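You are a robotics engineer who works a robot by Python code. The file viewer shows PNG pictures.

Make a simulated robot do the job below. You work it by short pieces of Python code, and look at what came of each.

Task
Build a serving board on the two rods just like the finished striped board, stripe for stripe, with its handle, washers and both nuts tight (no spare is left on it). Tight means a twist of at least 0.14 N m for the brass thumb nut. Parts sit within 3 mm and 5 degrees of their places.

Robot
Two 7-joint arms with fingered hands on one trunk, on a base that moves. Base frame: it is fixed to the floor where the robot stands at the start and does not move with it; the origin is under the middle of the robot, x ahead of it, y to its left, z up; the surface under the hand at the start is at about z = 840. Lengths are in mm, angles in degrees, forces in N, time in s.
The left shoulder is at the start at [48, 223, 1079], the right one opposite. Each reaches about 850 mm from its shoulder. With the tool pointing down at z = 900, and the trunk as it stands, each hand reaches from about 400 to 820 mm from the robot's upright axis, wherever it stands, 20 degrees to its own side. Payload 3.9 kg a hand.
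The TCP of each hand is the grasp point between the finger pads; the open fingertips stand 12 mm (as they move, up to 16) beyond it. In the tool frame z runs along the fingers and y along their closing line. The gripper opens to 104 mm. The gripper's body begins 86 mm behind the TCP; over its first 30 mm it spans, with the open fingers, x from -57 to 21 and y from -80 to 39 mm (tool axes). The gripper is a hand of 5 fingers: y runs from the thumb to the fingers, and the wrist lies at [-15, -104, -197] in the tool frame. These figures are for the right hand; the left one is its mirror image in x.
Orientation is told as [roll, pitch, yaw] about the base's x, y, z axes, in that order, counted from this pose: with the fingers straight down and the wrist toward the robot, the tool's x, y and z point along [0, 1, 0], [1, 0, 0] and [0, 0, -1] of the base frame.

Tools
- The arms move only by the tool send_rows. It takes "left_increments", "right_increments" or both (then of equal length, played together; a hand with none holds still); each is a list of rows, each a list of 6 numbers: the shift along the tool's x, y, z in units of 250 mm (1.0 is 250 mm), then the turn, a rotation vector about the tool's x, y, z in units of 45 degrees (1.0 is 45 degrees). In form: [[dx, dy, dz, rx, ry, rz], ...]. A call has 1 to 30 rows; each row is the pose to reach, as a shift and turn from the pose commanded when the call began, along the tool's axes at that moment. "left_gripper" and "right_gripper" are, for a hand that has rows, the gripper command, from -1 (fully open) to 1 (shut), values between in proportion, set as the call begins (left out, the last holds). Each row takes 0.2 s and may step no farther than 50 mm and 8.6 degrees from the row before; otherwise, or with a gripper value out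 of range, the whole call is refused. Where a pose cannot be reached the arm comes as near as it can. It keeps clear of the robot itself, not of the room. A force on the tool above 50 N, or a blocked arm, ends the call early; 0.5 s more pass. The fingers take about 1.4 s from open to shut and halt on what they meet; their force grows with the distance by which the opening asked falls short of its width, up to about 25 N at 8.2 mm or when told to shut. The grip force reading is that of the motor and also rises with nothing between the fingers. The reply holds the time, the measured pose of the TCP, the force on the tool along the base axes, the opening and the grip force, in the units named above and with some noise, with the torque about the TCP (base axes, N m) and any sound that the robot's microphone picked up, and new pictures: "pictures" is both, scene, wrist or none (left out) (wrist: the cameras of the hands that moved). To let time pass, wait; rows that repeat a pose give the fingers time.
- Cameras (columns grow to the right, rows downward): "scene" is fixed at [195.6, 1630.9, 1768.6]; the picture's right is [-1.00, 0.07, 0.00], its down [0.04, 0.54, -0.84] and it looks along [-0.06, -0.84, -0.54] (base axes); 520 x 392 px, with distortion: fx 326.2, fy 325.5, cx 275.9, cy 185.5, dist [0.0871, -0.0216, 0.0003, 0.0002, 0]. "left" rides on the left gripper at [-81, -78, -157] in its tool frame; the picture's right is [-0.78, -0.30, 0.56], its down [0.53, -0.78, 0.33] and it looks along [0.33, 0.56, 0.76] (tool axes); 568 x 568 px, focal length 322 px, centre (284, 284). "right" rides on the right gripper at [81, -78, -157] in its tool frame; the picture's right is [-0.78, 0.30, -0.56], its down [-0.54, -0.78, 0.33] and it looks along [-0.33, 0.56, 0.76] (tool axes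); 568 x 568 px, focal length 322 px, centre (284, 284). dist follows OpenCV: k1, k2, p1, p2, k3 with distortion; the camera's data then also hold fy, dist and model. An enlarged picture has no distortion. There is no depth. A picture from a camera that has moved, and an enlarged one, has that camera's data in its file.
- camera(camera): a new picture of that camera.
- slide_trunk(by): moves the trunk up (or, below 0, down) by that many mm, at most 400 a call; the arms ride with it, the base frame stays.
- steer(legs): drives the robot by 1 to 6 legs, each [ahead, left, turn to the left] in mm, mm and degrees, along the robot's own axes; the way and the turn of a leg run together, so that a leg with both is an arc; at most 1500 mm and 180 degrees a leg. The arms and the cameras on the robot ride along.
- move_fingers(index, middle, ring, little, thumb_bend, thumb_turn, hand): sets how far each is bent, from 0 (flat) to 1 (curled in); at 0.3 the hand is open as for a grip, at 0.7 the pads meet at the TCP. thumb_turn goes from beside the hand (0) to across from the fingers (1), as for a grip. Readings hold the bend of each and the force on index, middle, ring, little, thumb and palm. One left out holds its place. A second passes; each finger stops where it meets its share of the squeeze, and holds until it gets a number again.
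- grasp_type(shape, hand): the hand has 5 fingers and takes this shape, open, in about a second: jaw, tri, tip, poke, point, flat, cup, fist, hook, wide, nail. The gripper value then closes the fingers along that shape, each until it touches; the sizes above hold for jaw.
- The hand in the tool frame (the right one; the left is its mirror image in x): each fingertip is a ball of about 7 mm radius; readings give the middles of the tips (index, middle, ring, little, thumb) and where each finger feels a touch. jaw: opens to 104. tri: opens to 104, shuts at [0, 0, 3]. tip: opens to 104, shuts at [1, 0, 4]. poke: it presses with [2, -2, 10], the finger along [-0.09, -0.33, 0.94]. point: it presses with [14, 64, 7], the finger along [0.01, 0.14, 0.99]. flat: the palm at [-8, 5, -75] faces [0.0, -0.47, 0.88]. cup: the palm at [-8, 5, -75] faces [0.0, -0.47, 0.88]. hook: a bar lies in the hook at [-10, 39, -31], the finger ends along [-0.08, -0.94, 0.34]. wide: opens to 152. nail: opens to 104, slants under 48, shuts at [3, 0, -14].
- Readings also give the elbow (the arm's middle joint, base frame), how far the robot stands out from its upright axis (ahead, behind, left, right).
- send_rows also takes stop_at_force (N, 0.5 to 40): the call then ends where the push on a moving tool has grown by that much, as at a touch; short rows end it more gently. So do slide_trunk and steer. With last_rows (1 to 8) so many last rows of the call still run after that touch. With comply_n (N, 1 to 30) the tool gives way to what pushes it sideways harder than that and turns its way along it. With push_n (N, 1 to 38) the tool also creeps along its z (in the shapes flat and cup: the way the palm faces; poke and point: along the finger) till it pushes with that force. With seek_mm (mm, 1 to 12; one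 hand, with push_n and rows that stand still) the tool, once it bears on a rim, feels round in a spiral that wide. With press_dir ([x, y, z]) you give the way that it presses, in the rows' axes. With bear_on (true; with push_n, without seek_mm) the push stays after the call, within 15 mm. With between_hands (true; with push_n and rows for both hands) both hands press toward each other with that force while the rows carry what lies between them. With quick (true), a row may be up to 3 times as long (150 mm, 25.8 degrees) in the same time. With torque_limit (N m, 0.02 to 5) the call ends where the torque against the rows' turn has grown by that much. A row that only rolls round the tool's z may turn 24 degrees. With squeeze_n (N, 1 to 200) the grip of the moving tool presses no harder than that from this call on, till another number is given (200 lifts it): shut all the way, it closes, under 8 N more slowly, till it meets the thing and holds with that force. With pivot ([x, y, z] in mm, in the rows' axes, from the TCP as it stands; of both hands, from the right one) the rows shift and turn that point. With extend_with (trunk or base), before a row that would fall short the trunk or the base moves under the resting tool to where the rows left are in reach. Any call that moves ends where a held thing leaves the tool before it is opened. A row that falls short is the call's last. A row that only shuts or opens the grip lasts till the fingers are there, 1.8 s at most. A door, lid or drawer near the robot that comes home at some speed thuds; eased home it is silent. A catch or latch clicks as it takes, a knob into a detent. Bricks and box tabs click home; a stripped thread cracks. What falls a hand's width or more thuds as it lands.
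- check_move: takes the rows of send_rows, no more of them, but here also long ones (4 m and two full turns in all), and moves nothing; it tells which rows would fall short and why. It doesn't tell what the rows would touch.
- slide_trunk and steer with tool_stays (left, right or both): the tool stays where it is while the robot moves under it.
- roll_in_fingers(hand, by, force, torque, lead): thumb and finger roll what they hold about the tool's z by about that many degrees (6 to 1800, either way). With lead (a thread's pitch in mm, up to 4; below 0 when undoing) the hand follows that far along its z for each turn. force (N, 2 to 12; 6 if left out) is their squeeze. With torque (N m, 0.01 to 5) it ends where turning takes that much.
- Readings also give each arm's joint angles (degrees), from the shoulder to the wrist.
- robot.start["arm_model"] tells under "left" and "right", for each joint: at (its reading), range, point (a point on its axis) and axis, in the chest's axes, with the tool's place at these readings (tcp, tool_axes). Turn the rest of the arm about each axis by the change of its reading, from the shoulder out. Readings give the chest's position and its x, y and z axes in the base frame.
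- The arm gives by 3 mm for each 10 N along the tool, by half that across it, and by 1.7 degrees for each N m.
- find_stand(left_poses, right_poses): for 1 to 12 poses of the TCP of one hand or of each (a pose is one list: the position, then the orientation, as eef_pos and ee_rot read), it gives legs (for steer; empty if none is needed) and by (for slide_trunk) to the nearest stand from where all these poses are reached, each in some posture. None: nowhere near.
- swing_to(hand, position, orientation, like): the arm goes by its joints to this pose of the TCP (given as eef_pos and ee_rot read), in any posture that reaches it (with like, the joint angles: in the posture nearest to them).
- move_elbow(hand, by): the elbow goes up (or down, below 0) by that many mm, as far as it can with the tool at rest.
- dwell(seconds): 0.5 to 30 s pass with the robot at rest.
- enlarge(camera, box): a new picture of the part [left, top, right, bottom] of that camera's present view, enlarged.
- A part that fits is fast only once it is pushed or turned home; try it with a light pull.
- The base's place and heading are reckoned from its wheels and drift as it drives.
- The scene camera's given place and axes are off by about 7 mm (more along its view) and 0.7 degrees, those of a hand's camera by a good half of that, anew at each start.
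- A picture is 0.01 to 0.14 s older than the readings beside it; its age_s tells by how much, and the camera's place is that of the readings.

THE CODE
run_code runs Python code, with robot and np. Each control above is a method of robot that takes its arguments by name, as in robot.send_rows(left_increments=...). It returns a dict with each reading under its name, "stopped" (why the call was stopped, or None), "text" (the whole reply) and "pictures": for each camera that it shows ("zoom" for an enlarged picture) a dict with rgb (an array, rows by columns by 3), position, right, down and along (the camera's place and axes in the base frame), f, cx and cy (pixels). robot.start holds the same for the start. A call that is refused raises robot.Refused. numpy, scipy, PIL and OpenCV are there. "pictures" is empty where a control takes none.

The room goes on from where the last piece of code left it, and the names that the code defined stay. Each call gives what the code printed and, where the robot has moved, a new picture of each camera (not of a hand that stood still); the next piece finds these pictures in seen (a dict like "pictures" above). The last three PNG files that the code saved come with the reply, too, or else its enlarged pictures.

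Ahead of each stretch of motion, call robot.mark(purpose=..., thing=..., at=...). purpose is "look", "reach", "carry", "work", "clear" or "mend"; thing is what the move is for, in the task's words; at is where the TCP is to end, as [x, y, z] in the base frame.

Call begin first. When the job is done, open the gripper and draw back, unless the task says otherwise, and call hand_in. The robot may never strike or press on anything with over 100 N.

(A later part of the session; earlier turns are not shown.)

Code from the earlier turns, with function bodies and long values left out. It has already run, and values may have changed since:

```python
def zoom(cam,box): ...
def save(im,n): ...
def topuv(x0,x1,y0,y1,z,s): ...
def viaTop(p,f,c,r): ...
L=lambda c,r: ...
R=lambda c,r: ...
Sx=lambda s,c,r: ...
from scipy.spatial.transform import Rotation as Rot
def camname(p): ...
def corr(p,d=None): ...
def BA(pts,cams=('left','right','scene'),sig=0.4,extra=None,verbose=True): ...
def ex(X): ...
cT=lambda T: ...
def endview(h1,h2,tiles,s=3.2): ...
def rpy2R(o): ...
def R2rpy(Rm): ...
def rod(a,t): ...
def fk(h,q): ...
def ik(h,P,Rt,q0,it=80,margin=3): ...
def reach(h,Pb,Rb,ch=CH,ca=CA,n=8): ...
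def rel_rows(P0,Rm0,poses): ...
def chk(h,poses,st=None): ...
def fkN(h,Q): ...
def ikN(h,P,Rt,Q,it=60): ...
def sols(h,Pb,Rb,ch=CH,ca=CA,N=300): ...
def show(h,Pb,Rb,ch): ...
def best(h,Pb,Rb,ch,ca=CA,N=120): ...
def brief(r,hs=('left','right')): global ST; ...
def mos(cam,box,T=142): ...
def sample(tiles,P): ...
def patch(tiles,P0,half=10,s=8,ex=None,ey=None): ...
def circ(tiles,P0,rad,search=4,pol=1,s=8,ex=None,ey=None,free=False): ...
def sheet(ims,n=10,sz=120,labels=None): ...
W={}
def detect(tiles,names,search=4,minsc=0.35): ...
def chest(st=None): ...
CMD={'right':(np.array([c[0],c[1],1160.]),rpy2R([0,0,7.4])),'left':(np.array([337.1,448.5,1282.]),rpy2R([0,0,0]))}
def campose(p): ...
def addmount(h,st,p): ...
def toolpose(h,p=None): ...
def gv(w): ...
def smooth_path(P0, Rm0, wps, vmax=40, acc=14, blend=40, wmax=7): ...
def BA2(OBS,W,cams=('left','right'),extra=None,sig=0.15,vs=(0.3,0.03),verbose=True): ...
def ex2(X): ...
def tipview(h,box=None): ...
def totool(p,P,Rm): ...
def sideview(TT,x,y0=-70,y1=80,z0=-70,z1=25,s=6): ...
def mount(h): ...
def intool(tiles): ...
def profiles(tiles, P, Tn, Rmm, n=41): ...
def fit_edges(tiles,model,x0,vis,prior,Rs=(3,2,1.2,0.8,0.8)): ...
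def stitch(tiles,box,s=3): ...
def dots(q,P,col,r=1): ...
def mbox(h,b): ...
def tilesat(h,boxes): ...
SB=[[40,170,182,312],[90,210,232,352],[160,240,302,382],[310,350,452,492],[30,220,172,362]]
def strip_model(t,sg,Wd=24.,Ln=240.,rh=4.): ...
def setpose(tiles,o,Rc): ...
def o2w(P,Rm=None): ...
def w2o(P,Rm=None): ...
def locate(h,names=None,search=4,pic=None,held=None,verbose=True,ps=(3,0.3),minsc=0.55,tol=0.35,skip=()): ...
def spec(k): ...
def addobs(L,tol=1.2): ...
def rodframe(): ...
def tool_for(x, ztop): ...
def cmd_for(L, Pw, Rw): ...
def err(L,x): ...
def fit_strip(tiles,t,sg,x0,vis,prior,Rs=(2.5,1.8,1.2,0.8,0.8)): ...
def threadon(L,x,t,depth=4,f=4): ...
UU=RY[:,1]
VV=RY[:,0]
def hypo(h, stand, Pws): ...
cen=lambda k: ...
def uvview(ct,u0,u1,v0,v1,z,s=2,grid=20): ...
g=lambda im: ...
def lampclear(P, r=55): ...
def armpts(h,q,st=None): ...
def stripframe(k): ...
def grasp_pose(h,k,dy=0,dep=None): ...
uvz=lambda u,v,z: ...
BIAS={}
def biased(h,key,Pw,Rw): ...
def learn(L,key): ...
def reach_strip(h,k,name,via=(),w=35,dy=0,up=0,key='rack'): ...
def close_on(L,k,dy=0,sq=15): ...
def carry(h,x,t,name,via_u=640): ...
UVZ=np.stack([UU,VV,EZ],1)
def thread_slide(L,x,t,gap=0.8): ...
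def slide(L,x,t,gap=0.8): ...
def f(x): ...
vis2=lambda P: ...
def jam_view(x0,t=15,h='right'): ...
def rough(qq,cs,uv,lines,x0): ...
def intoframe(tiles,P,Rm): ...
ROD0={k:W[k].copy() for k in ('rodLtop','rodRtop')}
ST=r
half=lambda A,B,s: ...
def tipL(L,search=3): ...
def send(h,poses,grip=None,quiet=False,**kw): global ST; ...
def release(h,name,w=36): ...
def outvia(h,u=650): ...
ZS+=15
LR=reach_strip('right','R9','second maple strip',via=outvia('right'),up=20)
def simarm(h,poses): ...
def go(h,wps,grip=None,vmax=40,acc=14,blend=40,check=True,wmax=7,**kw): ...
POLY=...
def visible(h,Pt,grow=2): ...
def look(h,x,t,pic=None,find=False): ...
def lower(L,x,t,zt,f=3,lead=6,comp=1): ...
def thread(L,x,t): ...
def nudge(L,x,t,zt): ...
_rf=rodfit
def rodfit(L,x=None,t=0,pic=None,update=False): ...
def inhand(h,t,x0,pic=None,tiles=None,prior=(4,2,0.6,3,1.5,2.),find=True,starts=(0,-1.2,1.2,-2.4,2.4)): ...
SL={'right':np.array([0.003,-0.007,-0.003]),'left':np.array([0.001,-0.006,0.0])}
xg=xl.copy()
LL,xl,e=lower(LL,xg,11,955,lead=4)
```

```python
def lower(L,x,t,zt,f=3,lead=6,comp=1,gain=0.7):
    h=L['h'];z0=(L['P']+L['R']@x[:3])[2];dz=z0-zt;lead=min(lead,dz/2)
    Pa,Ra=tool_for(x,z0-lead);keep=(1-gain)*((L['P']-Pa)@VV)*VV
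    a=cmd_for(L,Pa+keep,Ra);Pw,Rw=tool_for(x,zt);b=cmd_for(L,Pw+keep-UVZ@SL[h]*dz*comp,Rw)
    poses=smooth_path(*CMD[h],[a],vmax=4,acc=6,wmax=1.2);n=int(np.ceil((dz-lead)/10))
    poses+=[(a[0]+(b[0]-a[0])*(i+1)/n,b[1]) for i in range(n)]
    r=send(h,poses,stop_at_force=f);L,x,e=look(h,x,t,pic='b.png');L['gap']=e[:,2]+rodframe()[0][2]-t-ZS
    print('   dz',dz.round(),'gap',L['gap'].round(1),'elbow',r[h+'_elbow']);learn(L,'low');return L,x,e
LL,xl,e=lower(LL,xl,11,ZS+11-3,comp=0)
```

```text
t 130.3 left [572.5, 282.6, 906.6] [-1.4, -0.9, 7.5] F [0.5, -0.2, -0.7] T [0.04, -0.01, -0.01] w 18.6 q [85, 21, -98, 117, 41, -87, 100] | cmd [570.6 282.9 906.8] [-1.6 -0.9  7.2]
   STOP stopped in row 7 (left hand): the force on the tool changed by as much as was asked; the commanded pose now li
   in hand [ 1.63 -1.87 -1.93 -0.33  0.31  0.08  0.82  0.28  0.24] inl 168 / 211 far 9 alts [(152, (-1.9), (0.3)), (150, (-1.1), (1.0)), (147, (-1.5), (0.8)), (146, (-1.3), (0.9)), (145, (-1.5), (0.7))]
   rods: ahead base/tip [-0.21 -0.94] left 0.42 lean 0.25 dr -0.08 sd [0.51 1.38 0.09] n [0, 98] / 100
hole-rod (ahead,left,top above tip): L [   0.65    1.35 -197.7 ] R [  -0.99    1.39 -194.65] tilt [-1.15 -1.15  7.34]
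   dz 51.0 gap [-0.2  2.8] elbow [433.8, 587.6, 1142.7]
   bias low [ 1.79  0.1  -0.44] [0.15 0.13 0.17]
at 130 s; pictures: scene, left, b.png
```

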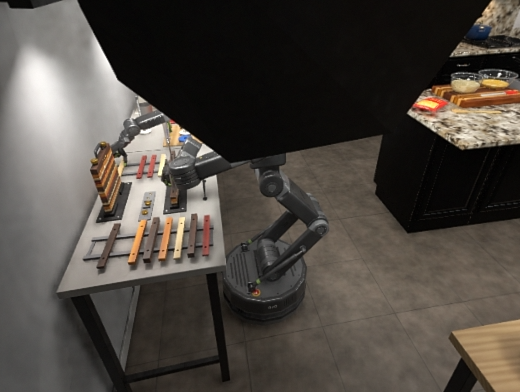

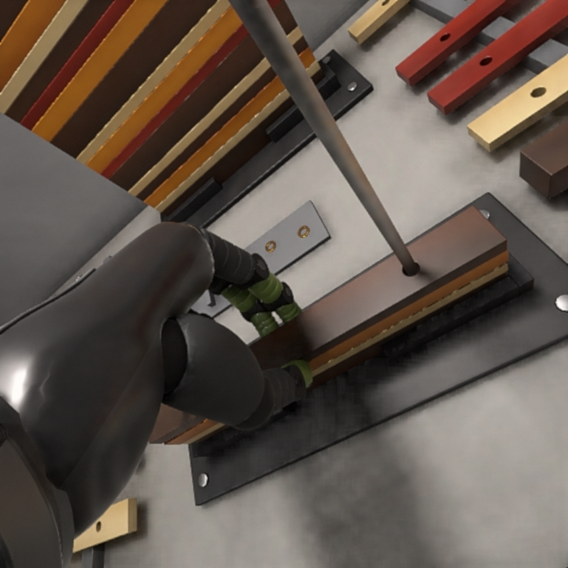

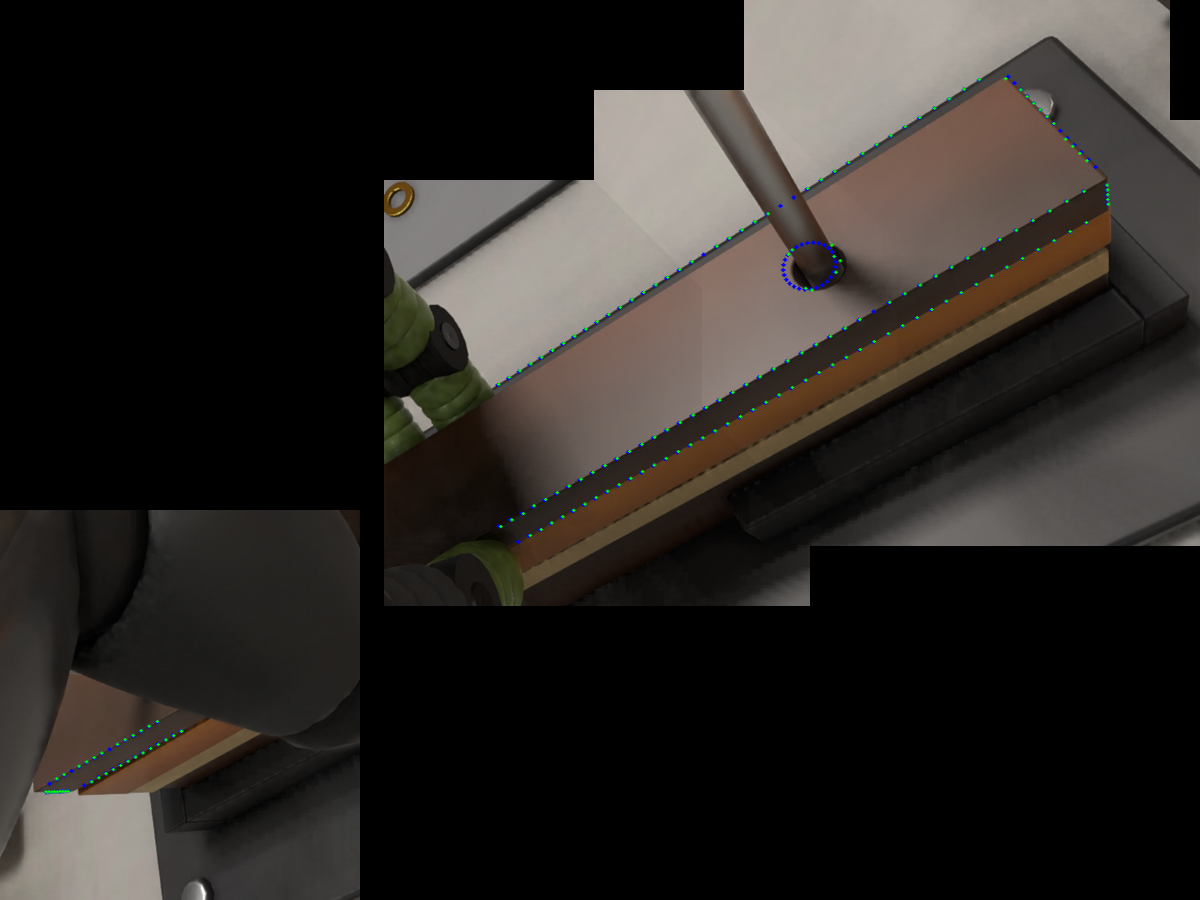

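```python
for k in ROD0:W[k]=ROD0[k]+UVZ@[-0.45,0.0,0]
release('left','first thin brown strip');ZS+=11
LL=reach_strip('left','L5','first thick brown strip',via=outvia('left',u=620),up=20)
xh=close_on(LR,'R9',sq=20)
assert 15<ST['right_gripper_width']<24
BIAS[('right','top')]=(np.array([-0.5,0,0.]),np.eye(3))
LR,xh=carry('right',xh,9,'second maple strip');rodfit(LR,xh,9,update=True);err(LR,xh)
```

```text
released 33.8 132.1 [0.4, -0.3, 0.2]
   sim: clearance -29 elbow [ 304.  725. 1226.] end [ 74.  69. -86. 107.  54. -51.  47.] [ 229.  757. 1145.]
t 137.6 left [600.2, 616.3, 888.3] [0.1, -0.2, 5.0] F [-0.2, 0.4, 0.3] T [0.01, 0.02, -0.01] w 32.5 q [73, 69, -85, 108, 52, -52, 48] | cmd [600.  616.4 890. ] [ 0.1 -0.   4.8]
left located: tool [599.46 615.64 888.86] [ 0.07 -0.02  4.94] shift [-0.49  0.46 -0.07] [ 0.06 -0.   -0.01] n 6 sd [0.16 0.21 0.16 0.04 0.06 0.03] rms 0.04 out []
   bias rack [-0.37  0.85 -1.16] [0.01 0.03 0.11]
   off (ahead,left,up) [-1.32  0.51 18.11] elbow [227.2, 762.9, 1145.2]
t 139.4 right [900.6, 37.6, 861.7] [0.0, 0.0, 7.6] F [-0.5, 0.3, 0.1] T [0.01, 0.01, 0.03] w 33.7 q [83, 26, -99, 39, 82, -40, 21] | cmd [900.   36.7 861. ] [ 0.  -0.1  7.6]
t 140.6 right [900.6, 37.4, 861.3] [0.0, 0.0, 7.6] F [-0.1, -0.6, -0.2] T [0.02, -0.03, 0.0] w 19.2 q [83, 26, -99, 39, 82, -40, 21] | cmd [900.   36.7 861. ] [ 0.  -0.1  7.6]
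   fingers [8.4, 8.2, 0.0, 0.0, 16.5, 0.0]
   in hand [ 0.88 -1.93  2.77 -0.83 -0.69 -0.81 -0.17  0.08  0.12] inl 192 / 207 far 2 alts [(190, (2.8), (-0.7)), (188, (3.0), (-0.6)), (187, (2.9), (-0.6)), (185, (2.9), (-0.6)), (183, (2.9), (-0.6))]
t 145.3 right [573.1, 283.6, 1126.2] [0.8, 1.0, 7.2] F [0.3, -0.1, -0.7] T [0.02, 0.0, -0.01] w 16.9 q [122, 20, -95, 111, 82, -85, 92] | cmd [ 573.2  282.  1125.1] [0.7 0.8 7.1]
right located: tool [ 570.9   281.27 1126.04] [0.79 0.92 7.17] shift [-1.23 -1.1   0.77] [-0.   -0.05 -0.06] n 9 sd [0.41 0.22 0.2  0.04 0.04 0.01] rms 0.09 out [('eyeL', 0.5)]
   bias top [-2.15  0.88  0.95] [0.1  0.1  0.07]
   in hand [ 1.1  -1.77  2.87 -0.17 -0.56 -0.85 -0.24 -0.06  0.13] inl 198 / 207 far 4 alts [(198, (2.9), (-0.6)), (198, (2.9), (-0.6)), (195, (2.9), (-0.6)), (191, (2.8), (-0.6)), (103, (3.7), (-0.2))]
hole-rod (ahead,left,top above tip): L [-1.52  1.32 19.26] R [-1.2   1.33 18.44] tilt [0.24 0.74 8.02]
   elbow [488.0, -50.7, 1337.9] fingers [9.4, 8.8, 0.0, 0.1, 18.2, 0.0]
   rods: ahead base/tip [-0.21  0.26] left -0.03 lean -0.11 dr -0.09 sd [0.16 0.3  0.04] n [119, 39] / 176
hole-rod (ahead,left,top above tip): L [-1.67  1.35 19.26] R [-1.34  1.36 18.44] tilt [0.24 0.74 8.02]
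at 145 s; pictures: scene, right, left, b.png
```

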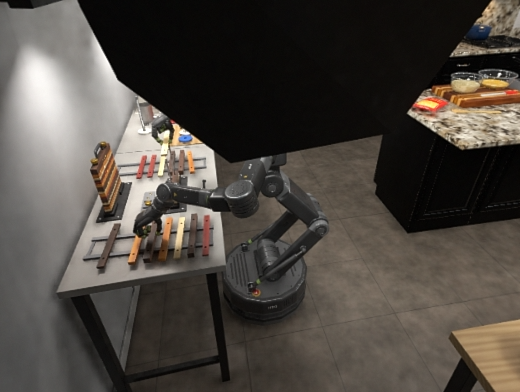

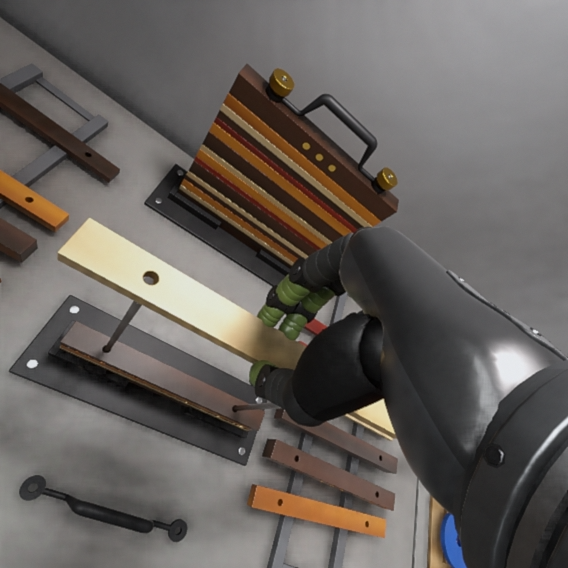

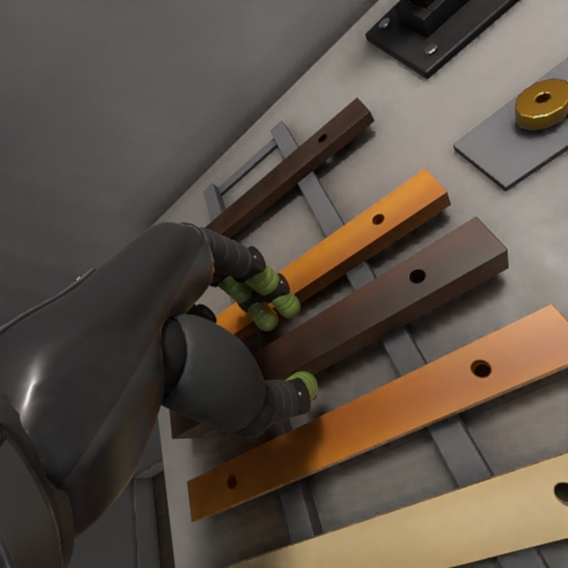

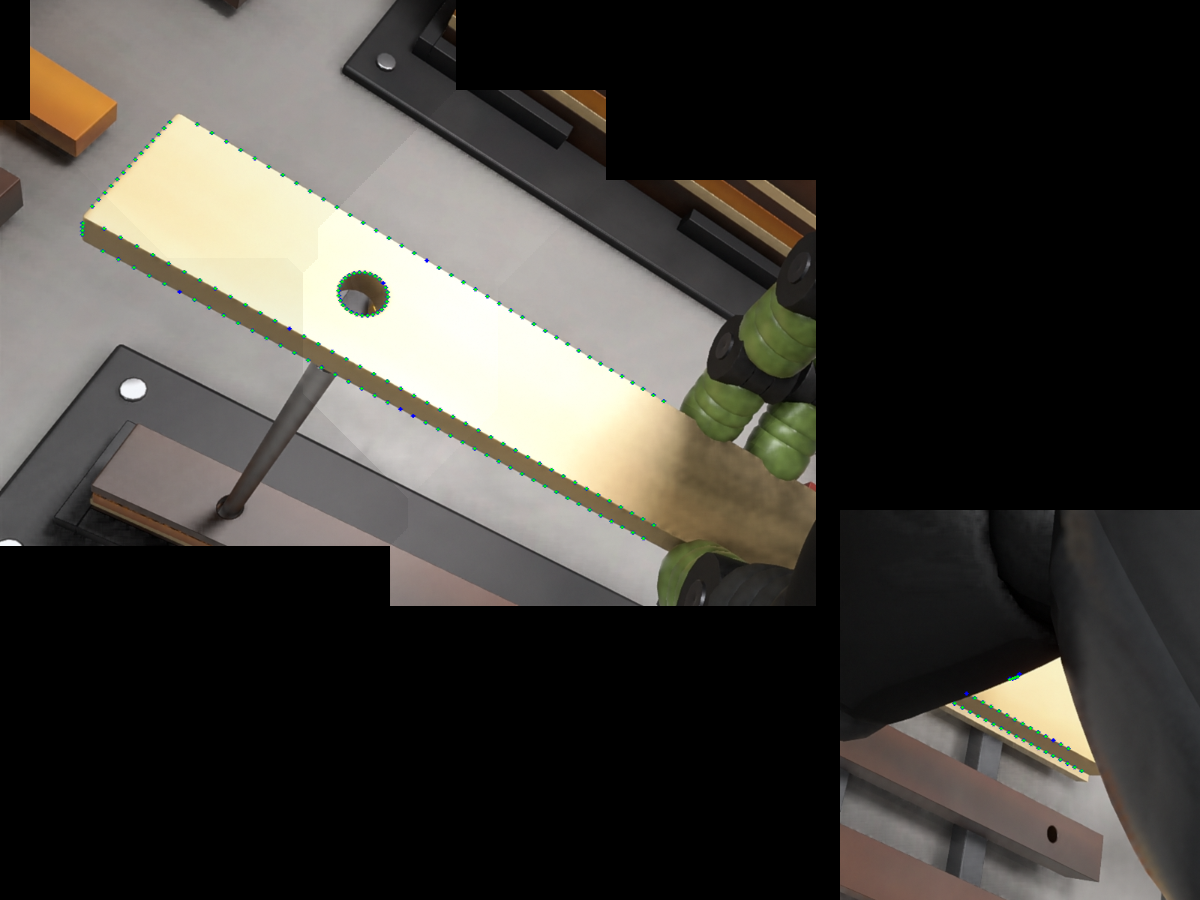

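```python
def approach(L,x,t,above=2.5):
    h=L['h'];a=cmd_for(L,*tool_for(x,1104.3+t+above));r=send(h,smooth_path(*CMD[h],[a],vmax=5,acc=5,wmax=1.5))
    L,x,e=look(h,x,t,pic='b.png');learn(L,'top');return L,x,e
def enter(L,x,t,zt=None,gain=0.7):
    # last correction above the tips, then straight down the rods
    h=L['h'];z0=(L['P']+L['R']@x[:3])[2];zt=ZS+t-3 if zt is None else zt;z1=min(z0,1104.3+t+1.5);dz=z1-zt
    Pa,Ra=tool_for(x,z1);d=L['P']-Pa;keep=(1-gain)*(d-[0,0,d[2]])
    a=cmd_for(L,Pa+keep,Ra);Pw,Rw=tool_for(x,zt);b=cmd_for(L,Pw+keep-UVZ@SL[h]*dz,Rw)
    ss=[min(s,dz) for s in (2,5,9)];ss+=list(np.linspace(ss[-1],dz,int(np.ceil((dz-ss[-1])/10))+1)[1:])
    poses=[a]+[(a[0]+(b[0]-a[0])*s/dz,b[1]) for s in ss]
    r=send(h,poses,stop_at_force=3);L,x,e=look(h,x,t,pic='b.png');L['gap']=e[:,2]+rodframe()[0][2]-t-ZS
    print('   dz',dz.round(),'gap',L['gap'].round(1),'elbow',r[h+'_elbow']);learn(L,'low');return L,x,e
LR,xh,e=approach(LR,xh,9)
if np.abs(e[:,:2]).max()<1.2: LR,xh,e=enter(LR,xh,9)
```

```text
t 146.2 right [573.4, 282.8, 1118.7] [0.5, 0.3, 7.2] F [0.2, 0.3, -0.7] T [0.01, 0.05, 0.01] w 16.8 q [121, 20, -96, 112, 80, -85, 93] | cmd [ 574.9  280.9 1117.7] [0.5 0.1 7. ]
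   in hand [ 1.79 -1.9   3.09 -0.35 -0.51  0.62 -0.24 -0.08  0.14] inl 204 / 214 far 6 alts [(205, (3.1), (-0.5)), (191, (4.3), (0.0)), (190, (4.2), (-0.0)), (190, (4.3), (0.0)), (24, (1.4), (-1.7))]
   rods: ahead base/tip [-0.29  0.45] left -0.0 lean -0.06 dr -0.08 sd [0.15 0.24 0.03] n [122, 39] / 192
hole-rod (ahead,left,top above tip): L [ 2.19  0.27 12.32] R [-1.44  0.32 12.08] tilt [ 0.03 -0.13  6.6 ]
   bias top [-1.5   0.6   1.92] [0.07 0.14 0.25]
at 146 s; pictures: scene, right, b.png
```

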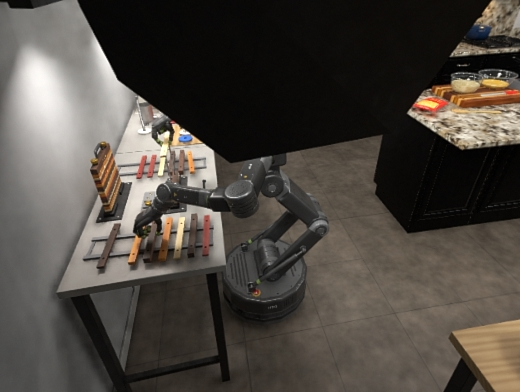

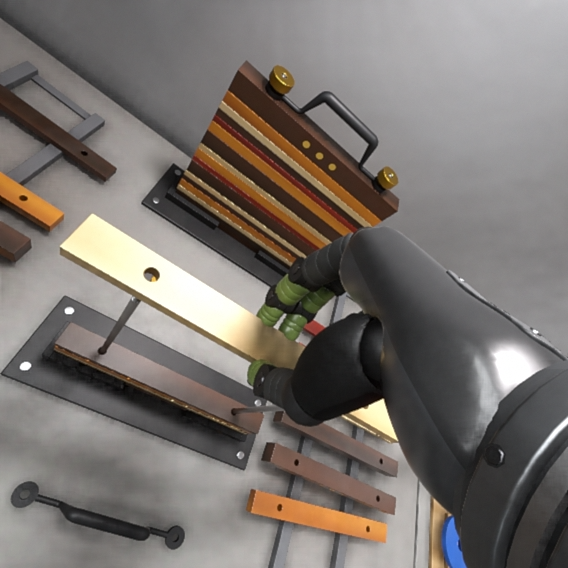

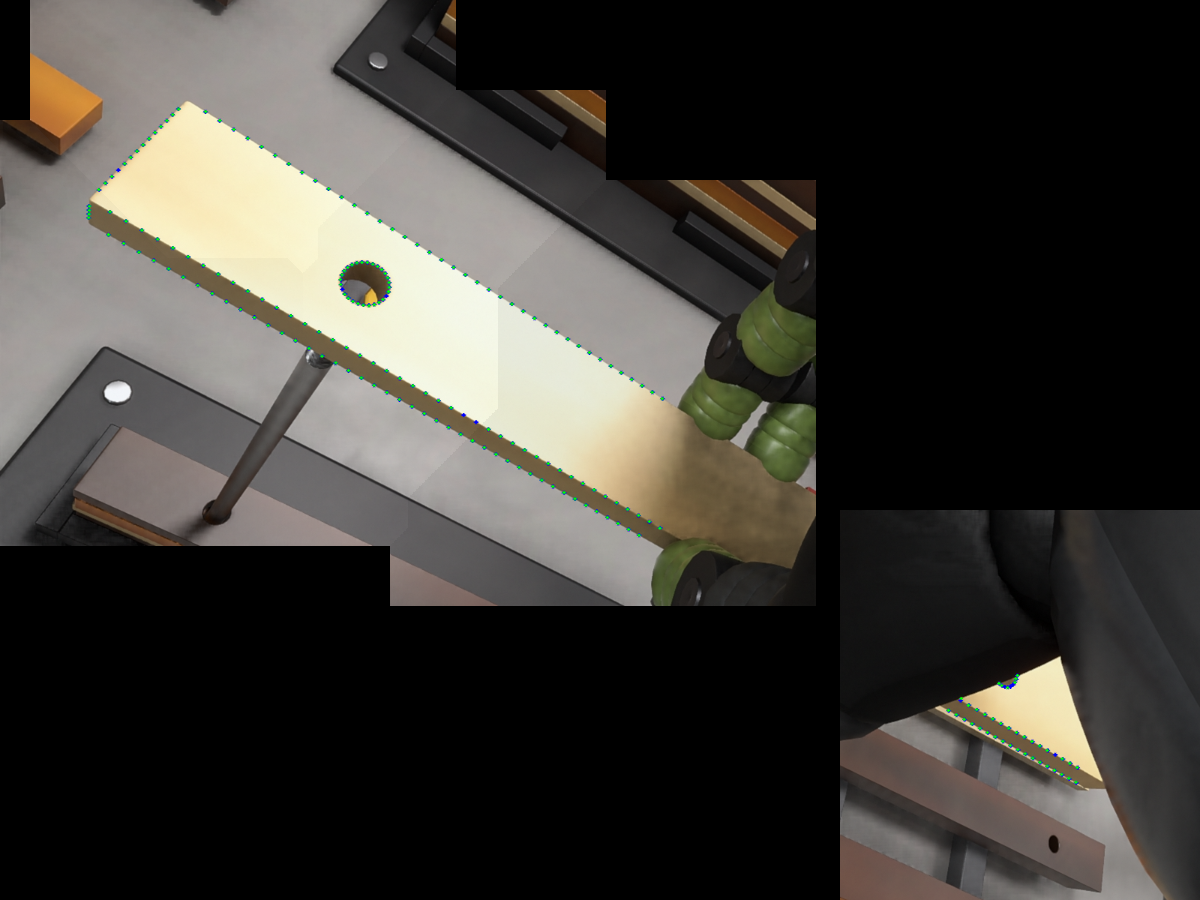

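```python
def fs(r,h):print(r['time'],r[h+'_gripper_width'],r[h+'_gripper_force'],r[h+'_bend'],r[h+'_finger forces'],[r[h+'_fingertips'][i] for i in (0,1,4)])
fs(ST,'right')
for i in range(4):
    r=robot.dwell(seconds=0.5);ST=r;fs(r,'right');xh=inhand('right',9,xh,starts=(0,));L=locate('right',verbose=False);print('     tool',(L['P']@UVZ).round(2),R2rpy(L['R']).round(2))
```

```text
146.2 16.8 19.9 [0.64, 0.64, 1.0, 1.0, 0.61, 1.0] [10.0, 8.3, 0.1, 0.0, 18.2, 0.1] [[9.4, 14.4, 3.8], [-7.5, 15.0, 4.8], [0.7, -17.9, 2.5]]
146.7 16.8 19.9 [0.64, 0.64, 1.0, 1.0, 0.61, 1.0] [10.0, 8.4, 0.1, 0.0, 18.4, 0.1] [[9.4, 14.4, 3.8], [-7.7, 14.2, 4.3], [0.7, -17.9, 2.5]]
   in hand [ 1.9  -1.96  3.1  -0.43 -0.51  0.88 -0.26 -0.02  0.14] inl 193 / 217 far 10 alts [(200, (3.1), (-0.5))]
     tool [ 606.17  198.37 1119.63] [0.56 0.21 7.2 ]
147.2 16.8 20.1 [0.64, 0.64, 1.0, 1.0, 0.61, 1.0] [9.9, 8.2, 0.0, 0.0, 18.3, 0.0] [[9.4, 14.4, 3.8], [-7.7, 14.2, 4.3], [0.7, -17.9, 2.5]]
   in hand [ 1.9  -1.95  3.11 -0.32 -0.52  0.89 -0.24 -0.08  0.14] inl 192 / 217 far 10 alts [(198, (3.1), (-0.5))]
     tool [ 606.2   198.36 1119.69] [0.56 0.21 7.2 ]
147.7 17.3 19.9 [0.64, 0.64, 1.0, 1.0, 0.61, 1.0] [9.6, 9.6, 0.0, 0.0, 19.0, 0.0] [[8.8, 14.9, 4.2], [-7.6, 15.7, 4.2], [0.4, -18.2, 2.5]]
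   in hand [ 1.4  -1.52  2.93 -0.2  -0.66  0.61 -0.25 -0.06  0.14] inl 203 / 215 far 9 alts [(208, (2.9), (-0.7))]
     tool [ 606.17  198.37 1119.67] [0.56 0.21 7.2 ]
148.2 17.3 20.2 [0.64, 0.64, 1.0, 1.0, 0.61, 1.0] [9.5, 9.4, 0.0, 0.1, 19.1, 0.2] [[8.8, 14.9, 4.2], [-7.6, 15.7, 4.2], [0.4, -18.2, 2.5]]
   in hand [ 1.35 -1.4   2.91 -0.05 -0.62  0.56 -0.25 -0.07  0.14] inl 206 / 213 far 9 alts [(211, (2.9), (-0.6))]
     tool [ 606.16  198.37 1119.66] [0.56 0.21 7.2 ]
at 148 s; pictures: scene, 974_zoom.png, 975_zoom.png, 976_zoom.png
```

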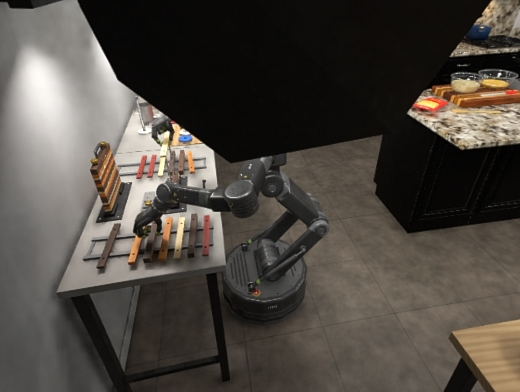

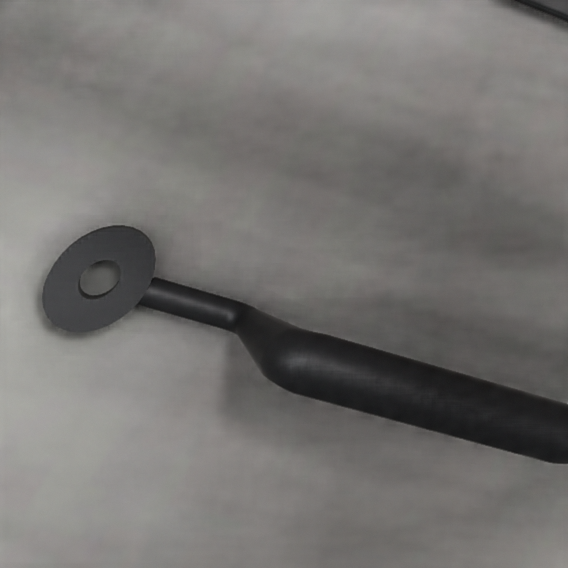

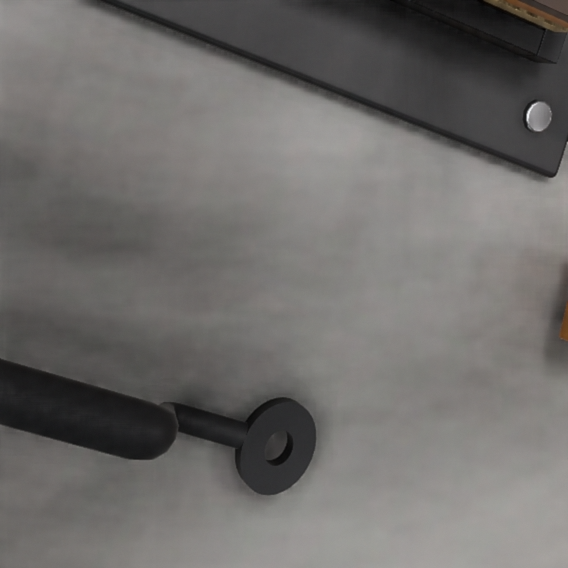

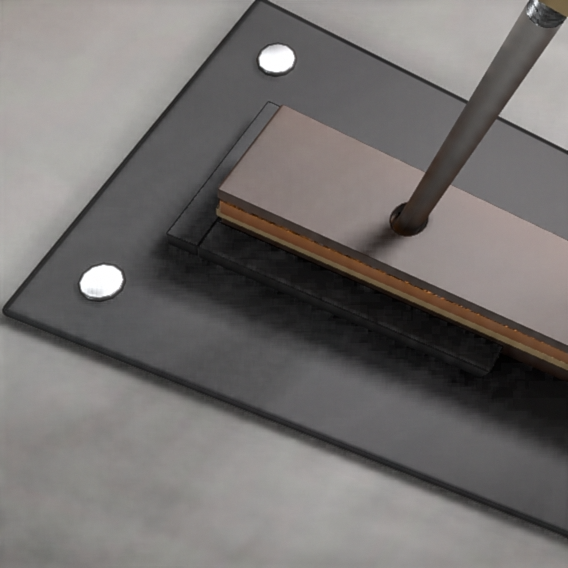

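```python
LR,xh,e=look('right',xh,9)
LR,xh,e=enter(LR,xh,9,gain=0.9)
```

```text
in hand [ 1.37 -1.39  2.91 -0.08 -0.64  0.57 -0.24 -0.05  0.14] inl 201 / 213 far 9 alts [(207, (2.9), (-0.6)), (205, (2.9), (-0.6)), (201, (3.7), (-0.3)), (200, (4.0), (-0.1)), (196, (3.7), (-0.3))]
   rods: ahead base/tip [-0.23  0.35] left -0.02 lean -0.07 dr -0.08 sd [0.14 0.23 0.03] n [124, 38] / 192
hole-rod (ahead,left,top above tip): L [ 2.6  -0.22 12.37] R [-0.94 -0.17 12.46] tilt [-0.08  0.13  6.63]
t 157.4 right [573.7, 284.1, 918.6] [0.4, -0.3, 8.2] F [0.7, -1.3, 1.7] T [-0.03, -0.01, 0.01] w 16.7 q [101, 16, -113, 116, 51, -77, 110] | cmd [573.4 282.3 918.2] [ 0.5 -0.   8.2]
   STOP stopped in row 24 (right hand): the force on the tool changed by as much as was asked; the commanded pose now 
   in hand [ 0.8  -1.57  3.13  0.88 -0.06 -0.3  -0.15  0.    0.26] inl 186 / 209 far 3 alts [(183, (3.1), (-0.1)), (182, (3.1), (-0.1)), (182, (3.4), (0.1)), (181, (3.0), (-0.1)), (44, (3.1), (-1.2))]
   rods: ahead base/tip [-0.25 -1.04] left 0.4 lean 0.02 dr -0.06 sd [0.5  1.44 0.04] n [101, 0] / 114
hole-rod (ahead,left,top above tip): L [   0.      0.86 -188.3 ] R [   1.51    0.87 -189.3 ] tilt [0.31 0.67 8.44]
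Traceback (most recent call last):
  File "code71", line 2, in <module>
    LR,xh,e=enter(LR,xh,9,gain=0.9)
            ~~~~~^^^^^^^^^^^^^^^^^^
  File "code69", line 12, in enter
    print('   dz',dz.round(),'gap',L['gap'].round(1),'elbow',r[h+'_elbow']);learn(L,'low');return L,x,e
                  ^^^^^^^^
AttributeError: 'float' object has no attribute 'round'
at 157 s; pictures: scene, right, b.png
```

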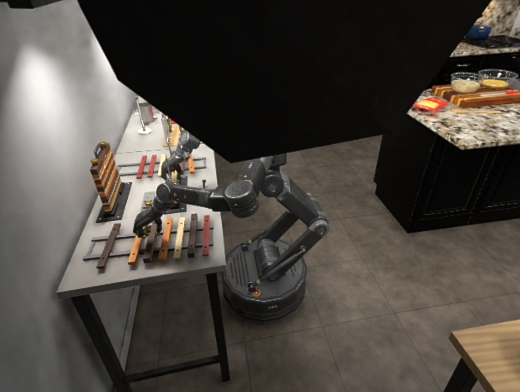

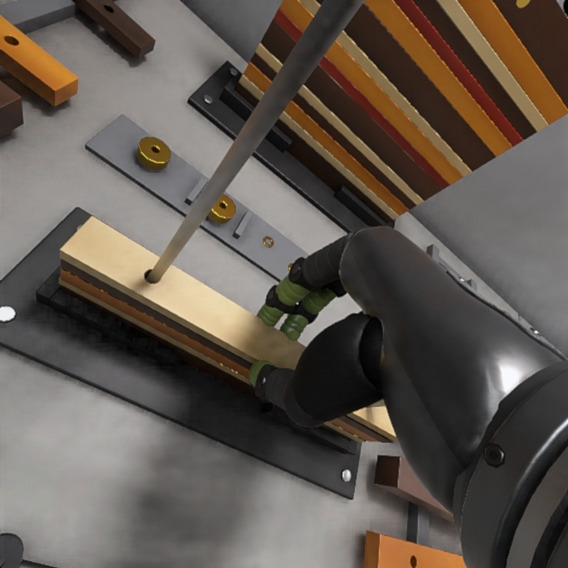

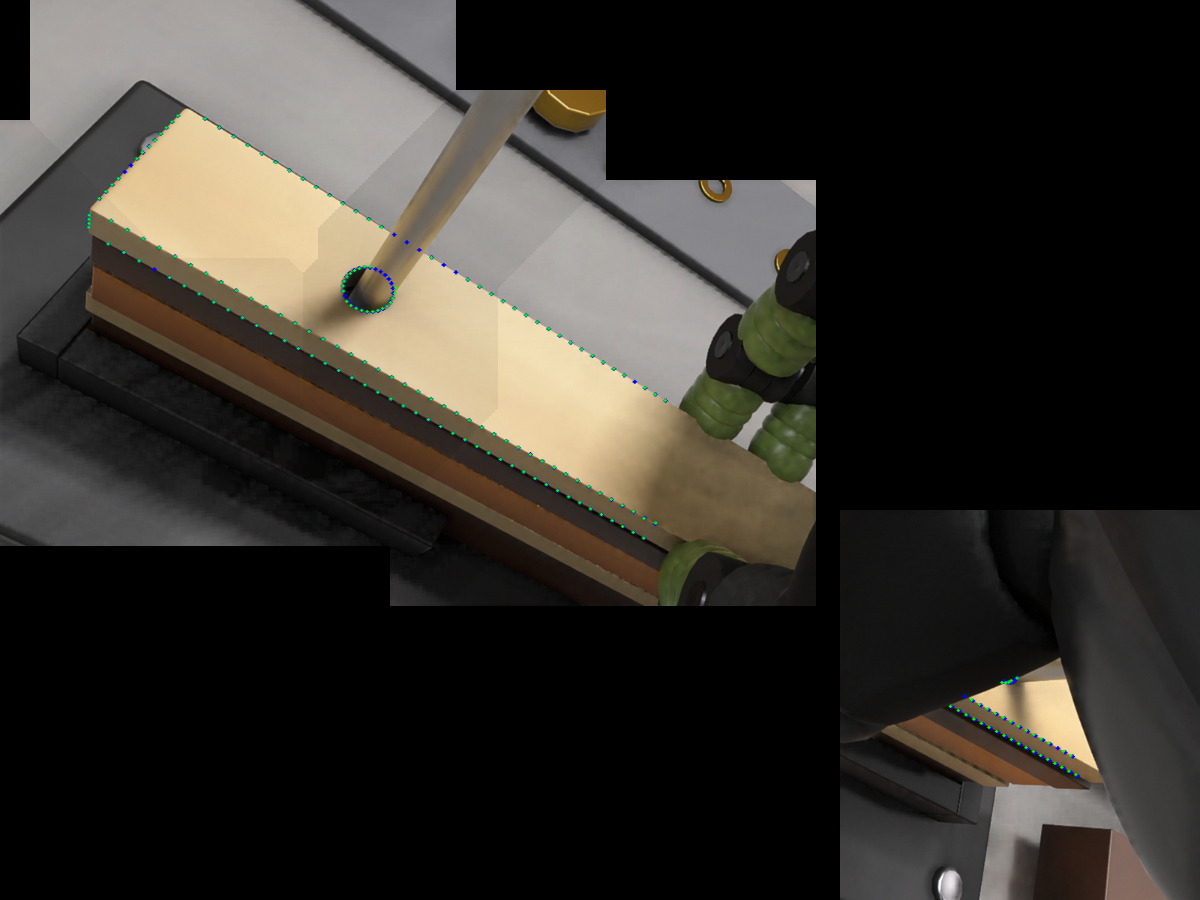

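```python
SL={'right':np.array([0.003,-0.004,0]),'left':np.array([0.001,-0.001,0.0])}
def enter(L,x,t,zt=None,gain=0.85):
    h=L['h'];z0=(L['P']+L['R']@x[:3])[2];zt=ZS+t-3 if zt is None else zt;z1=min(z0,1104.3+t+2.5);dz=z1-zt
    Pa,Ra=tool_for(x,z1);d=L['P']-Pa;keep=(1-gain)*(d-[0,0,d[2]])
    a=cmd_for(L,Pa+keep,Ra);Pw,Rw=tool_for(x,zt);b=cmd_for(L,Pw+keep-UVZ@SL[h]*dz,Rw)
    ss=[s for s in (1.5,4,8) if s<dz];ss+=list(np.linspace(ss[-1],dz,int(np.ceil((dz-ss[-1])/10))+1)[1:])
    poses=[a]+[(a[0]+(b[0]-a[0])*s/dz,b[1]) for s in ss]
    r=send(h,poses,stop_at_force=3);L,x,e=look(h,x,t,pic='b.png');L['gap']=e[:,2]+rodframe()[0][2]-t-ZS
    print('   dz',round(dz),'gap',L['gap'].round(1),'elbow',r[h+'_elbow']);learn(L,'low');return L,x,e
def carry(h,x,t,name,via_u=640):
    s=-1 if h=='right' else 1;RC,RY=rodframe();zt=RC[2];vc=RC@VV
    xg=x.copy();xg[3]*=0.5;xg[5]*=0.5
    tg=biased(h,'top',*tool_for(xg,zt+t+6));P0,Rc=CMD[h];dz=tg[0][2]-(zt+t+6)
    robot.mark(purpose='carry',thing=name,at=w2o(tool_for(x,ZS+t)[0]).round(1).tolist())
    hi=zt+max(t,13)+dz;u0=o2w(P0)@UU
    B=w2o(uvz(min(via_u,max(u0,604)),vc+s*235,hi+26))
    r=go(h,[(P0+[0,0,70],Rc),(B,tg[1]),(np.r_[tg[0][:2],hi+30],tg[1]),tg],vmax=42,acc=9,blend=50)
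    L,x,e=look(h,x,t,pic='b.png',find=True);learn(L,'top');print('   elbow',r[h+'_elbow'],'fingers',r[h+'_finger forces']);return L,x,e
def rest():
    for k in ROD0:W[k]=ROD0[k]+UVZ@[-0.3,0.0,0]
rest();release('right','second maple strip');ZS=915.7
LR=reach_strip('right','R7','first red strip',via=outvia('right'),up=20)
xl=close_on(LL,'L5',sq=20)
assert 15<ST['left_gripper_width']<24
LL,xl,e=carry('left',xl,24,'first thick brown strip')
```

```text
released 36.2 159.0 [-0.5, 0.2, -0.7]
t 163.8 right [798.2, 22.7, 881.8] [0.1, 0.0, 7.8] F [0.1, -0.3, 0.1] T [0.0, -0.03, 0.01] w 35.8 q [91, 47, -108, 82, 62, -44, 51] | cmd [797.   22.9 881. ] [ 0.  -0.1  7.6]
right located: tool [797.63  21.07 881.54] [0.15 0.02 7.79] shift [0.38 0.05 0.3 ] [-0.03  0.01 -0.04] n 2 sd [0.35 0.34 0.28 0.09 0.08 0.05] rms 0.07 out [('R6a', 0.6)]
   bias rack [ 0.86 -0.23  0.53] [0.11 0.11 0.2 ]
   off (ahead,left,up) [-0.19 -1.37 20.71] elbow [470.2, -186.0, 1173.1]
t 164.8 left [600.7, 615.7, 868.9] [0.0, -0.2, 5.0] F [-0.1, 0.1, 0.0] T [0.0, -0.01, -0.01] w 32.5 q [72, 68, -86, 106, 50, -50, 49] | cmd [601.4 616.1 871.9] [-0.  -0.   4.8]
t 166.0 left [600.5, 616.0, 869.1] [0.1, -0.2, 5.0] F [-0.1, 0.2, -0.5] T [0.0, -0.01, -0.01] w 18.2 q [72, 68, -86, 106, 50, -50, 49] | cmd [601.4 616.1 871.9] [-0.  -0.   4.8]
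   fingers [8.4, 5.2, 0.0, 0.0, 13.5, 0.1]
   in hand [ 1.47 -3.07 -4.02  0.62 -0.04  2.79 -0.14  0.17  0.18] inl 210 / 226 far 18 alts [(218, (-4.0), (-0.0)), (215, (-4.0), (-0.0)), (215, (-4.0), (-0.0)), (213, (-4.0), (-0.0)), (209, (-4.0), (-0.1))]
   sim: clearance -28 elbow [ 306.  724. 1232.] end [ 106.   19.  -78.  111.   71. -102.   89.] [ 432.  575. 1267.]
t 170.8 left [572.4, 282.2, 1129.9] [0.3, -0.5, 9.2] F [0.0, -0.2, -0.6] T [0.01, 0.02, 0.02] w 15.9 q [109, 20, -81, 111, 72, -100, 90] | cmd [ 572.6  282.3 1130.9] [ 0.  -0.4  9.3]
   in hand [ 1.41 -2.77 -4.24  0.29  1.61  2.32 -0.21  0.05  0.3 ] inl 197 / 222 far 15 alts [(207, (-4.2), (1.6)), (200, (-4.2), (1.7)), (197, (-4.1), (1.7)), (195, (-4.3), (1.6)), (186, (-4.3), (1.6))]
   rods: ahead base/tip [-0.3  -0.42] left 0.0 lean -0.19 dr -0.05 sd [0.12 0.16 0.05] n [51, 97] / 182
hole-rod (ahead,left,top above tip): L [ 2.04  1.27 31.93] R [-0.85  1.38 26.76] tilt [ 1.8  -0.07  6.86]
   bias top [ 1.47  0.86 -1.42] [ 0.13  0.01 -0.09]
   elbow [426.9, 577.4, 1280.2] fingers [11.0, 8.0, 0.0, 0.1, 18.8, 0.0]
at 171 s; pictures: scene, right, left, b.png
```

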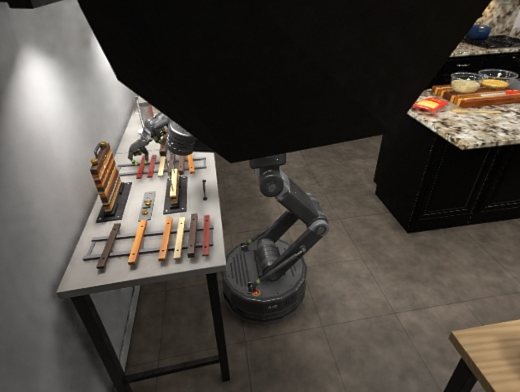

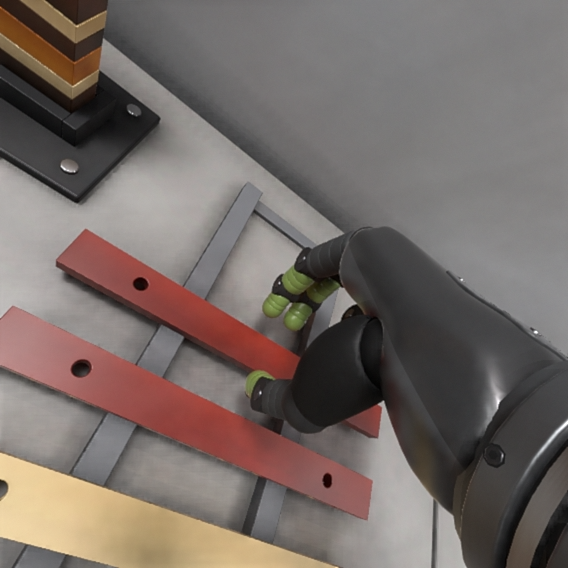

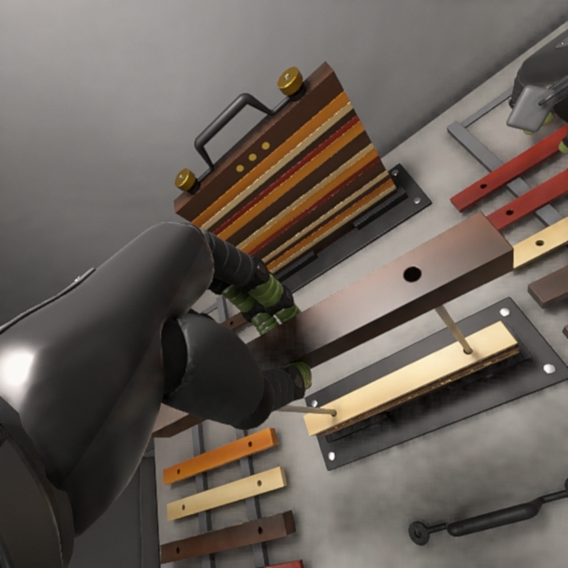

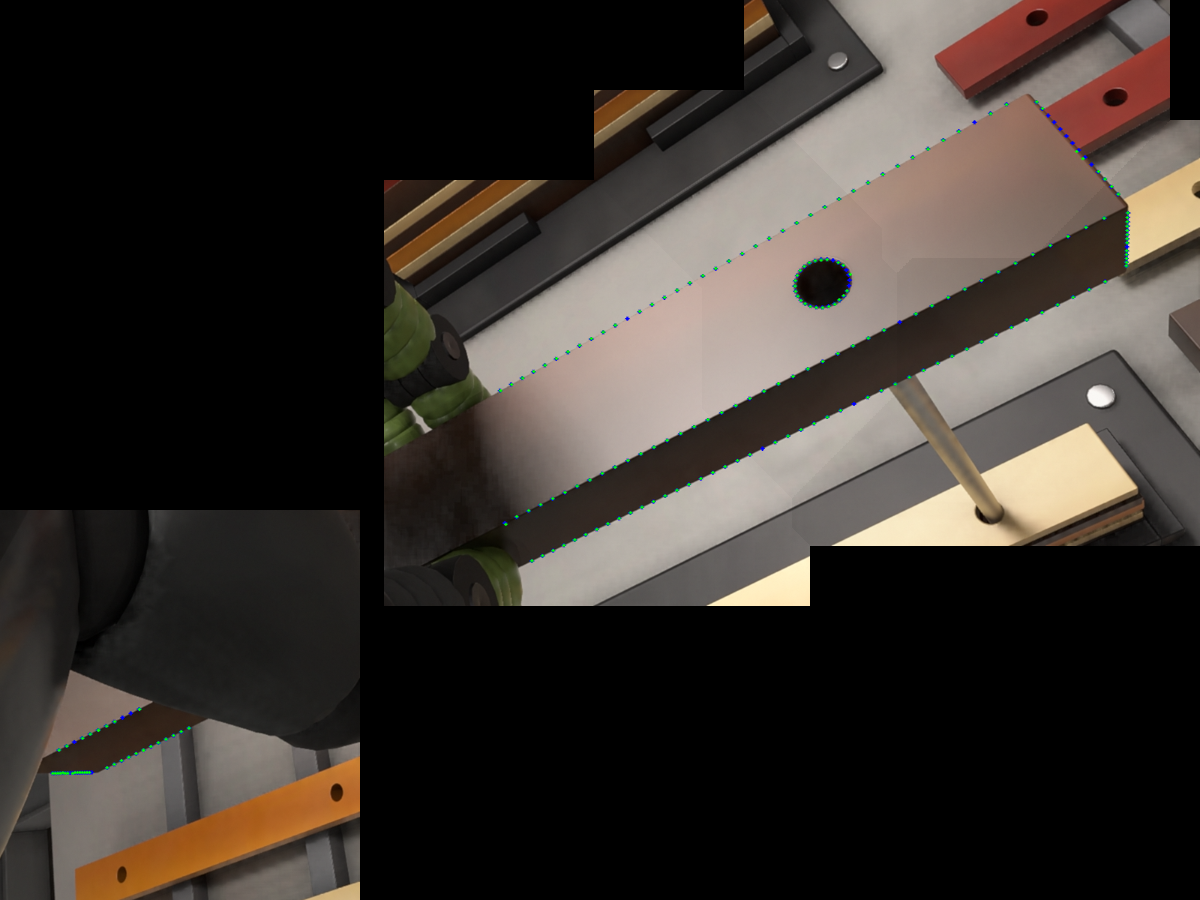

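```python
PRE={'left':np.array([0,0.9,0]),'right':np.array([0,0.4,0])}
def approach(L,x,t,above=2.5):
    h=L['h'];Pw,Rw=tool_for(x,1104.3+t+above);a=cmd_for(L,Pw+UVZ@PRE[h],Rw);r=send(h,smooth_path(*CMD[h],[a],vmax=5,acc=5,wmax=1.5))
    L,x,e=look(h,x,t,pic='b.png');learn(L,'top2');return L,x,e
LL,xl,e=approach(LL,xl,24)
if np.abs(e[:,:2]).max()<1.6: LL,xl,e=enter(LL,xl,24)
```

```text
t 171.7 left [571.9, 280.8, 1126.5] [-1.7, -0.3, 10.3] F [0.2, 0.0, -1.5] T [0.0, -0.01, 0.02] w 15.9 q [108, 20, -80, 112, 72, -99, 92] | cmd [ 572.1  281.7 1128. ] [-1.7 -0.2 10.3]
   in hand [ 1.3  -2.63 -3.94  0.4   1.68  2.28 -0.13 -0.03  0.41] inl 196 / 223 far 13 alts [(204, (-3.9), (1.7)), (201, (-4.2), (1.6)), (194, (-4.0), (1.7)), (194, (-4.1), (1.6)), (183, (-4.0), (1.7))]
   rods: ahead base/tip [-0.41 -0.19] left 0.02 lean -0.17 dr -0.05 sd [0.15 0.23 0.05] n [41, 102] / 168
hole-rod (ahead,left,top above tip): L [-0.39 -0.38 25.79] R [-0.26 -0.37 25.53] tilt [0.04 0.16 7.95]
   bias top2 [ 1.22 -0.33 -1.91] [ 0.1   0.06 -0.09]
t 180.7 left [572.7, 282.2, 935.0] [-1.7, -0.3, 10.3] F [1.8, -0.9, 1.0] T [-0.03, -0.01, -0.03] w 14.5 q [90, 21, -98, 117, 48, -89, 102] | cmd [572.1 282.2 935.7] [-1.8 -0.4 10.3]
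   STOP stopped in row 23 (left hand): the force on the tool changed by as much as was asked; the commanded pose now l
   in hand [ 0.59 -2.49 -3.96  0.96  1.86  2.24 -0.24  0.11  0.42] inl 203 / 223 far 13 alts [(208, (-4.0), (1.9)), (207, (-3.9), (1.9)), (118, (-1.9), (1.5)), (114, (-2.0), (1.5)), (114, (-1.9), (1.6))]
   rods: ahead base/tip [-0.17 -1.07] left 0.52 lean -0.01 dr -0.08 sd [0.52 1.41 0.05] n [0, 99] / 100
hole-rod (ahead,left,top above tip): L [   0.07    0.51 -164.34] R [   0.21    0.52 -164.85] tilt [0.13 0.71 7.95]
   dz 193 gap [ 0.3 -0.2] elbow [441.3, 586.2, 1172.1]
   bias low [1.13 1.24 0.12] [ 0.04  0.19 -0.07]
at 181 s; pictures: scene, left, b.png
```

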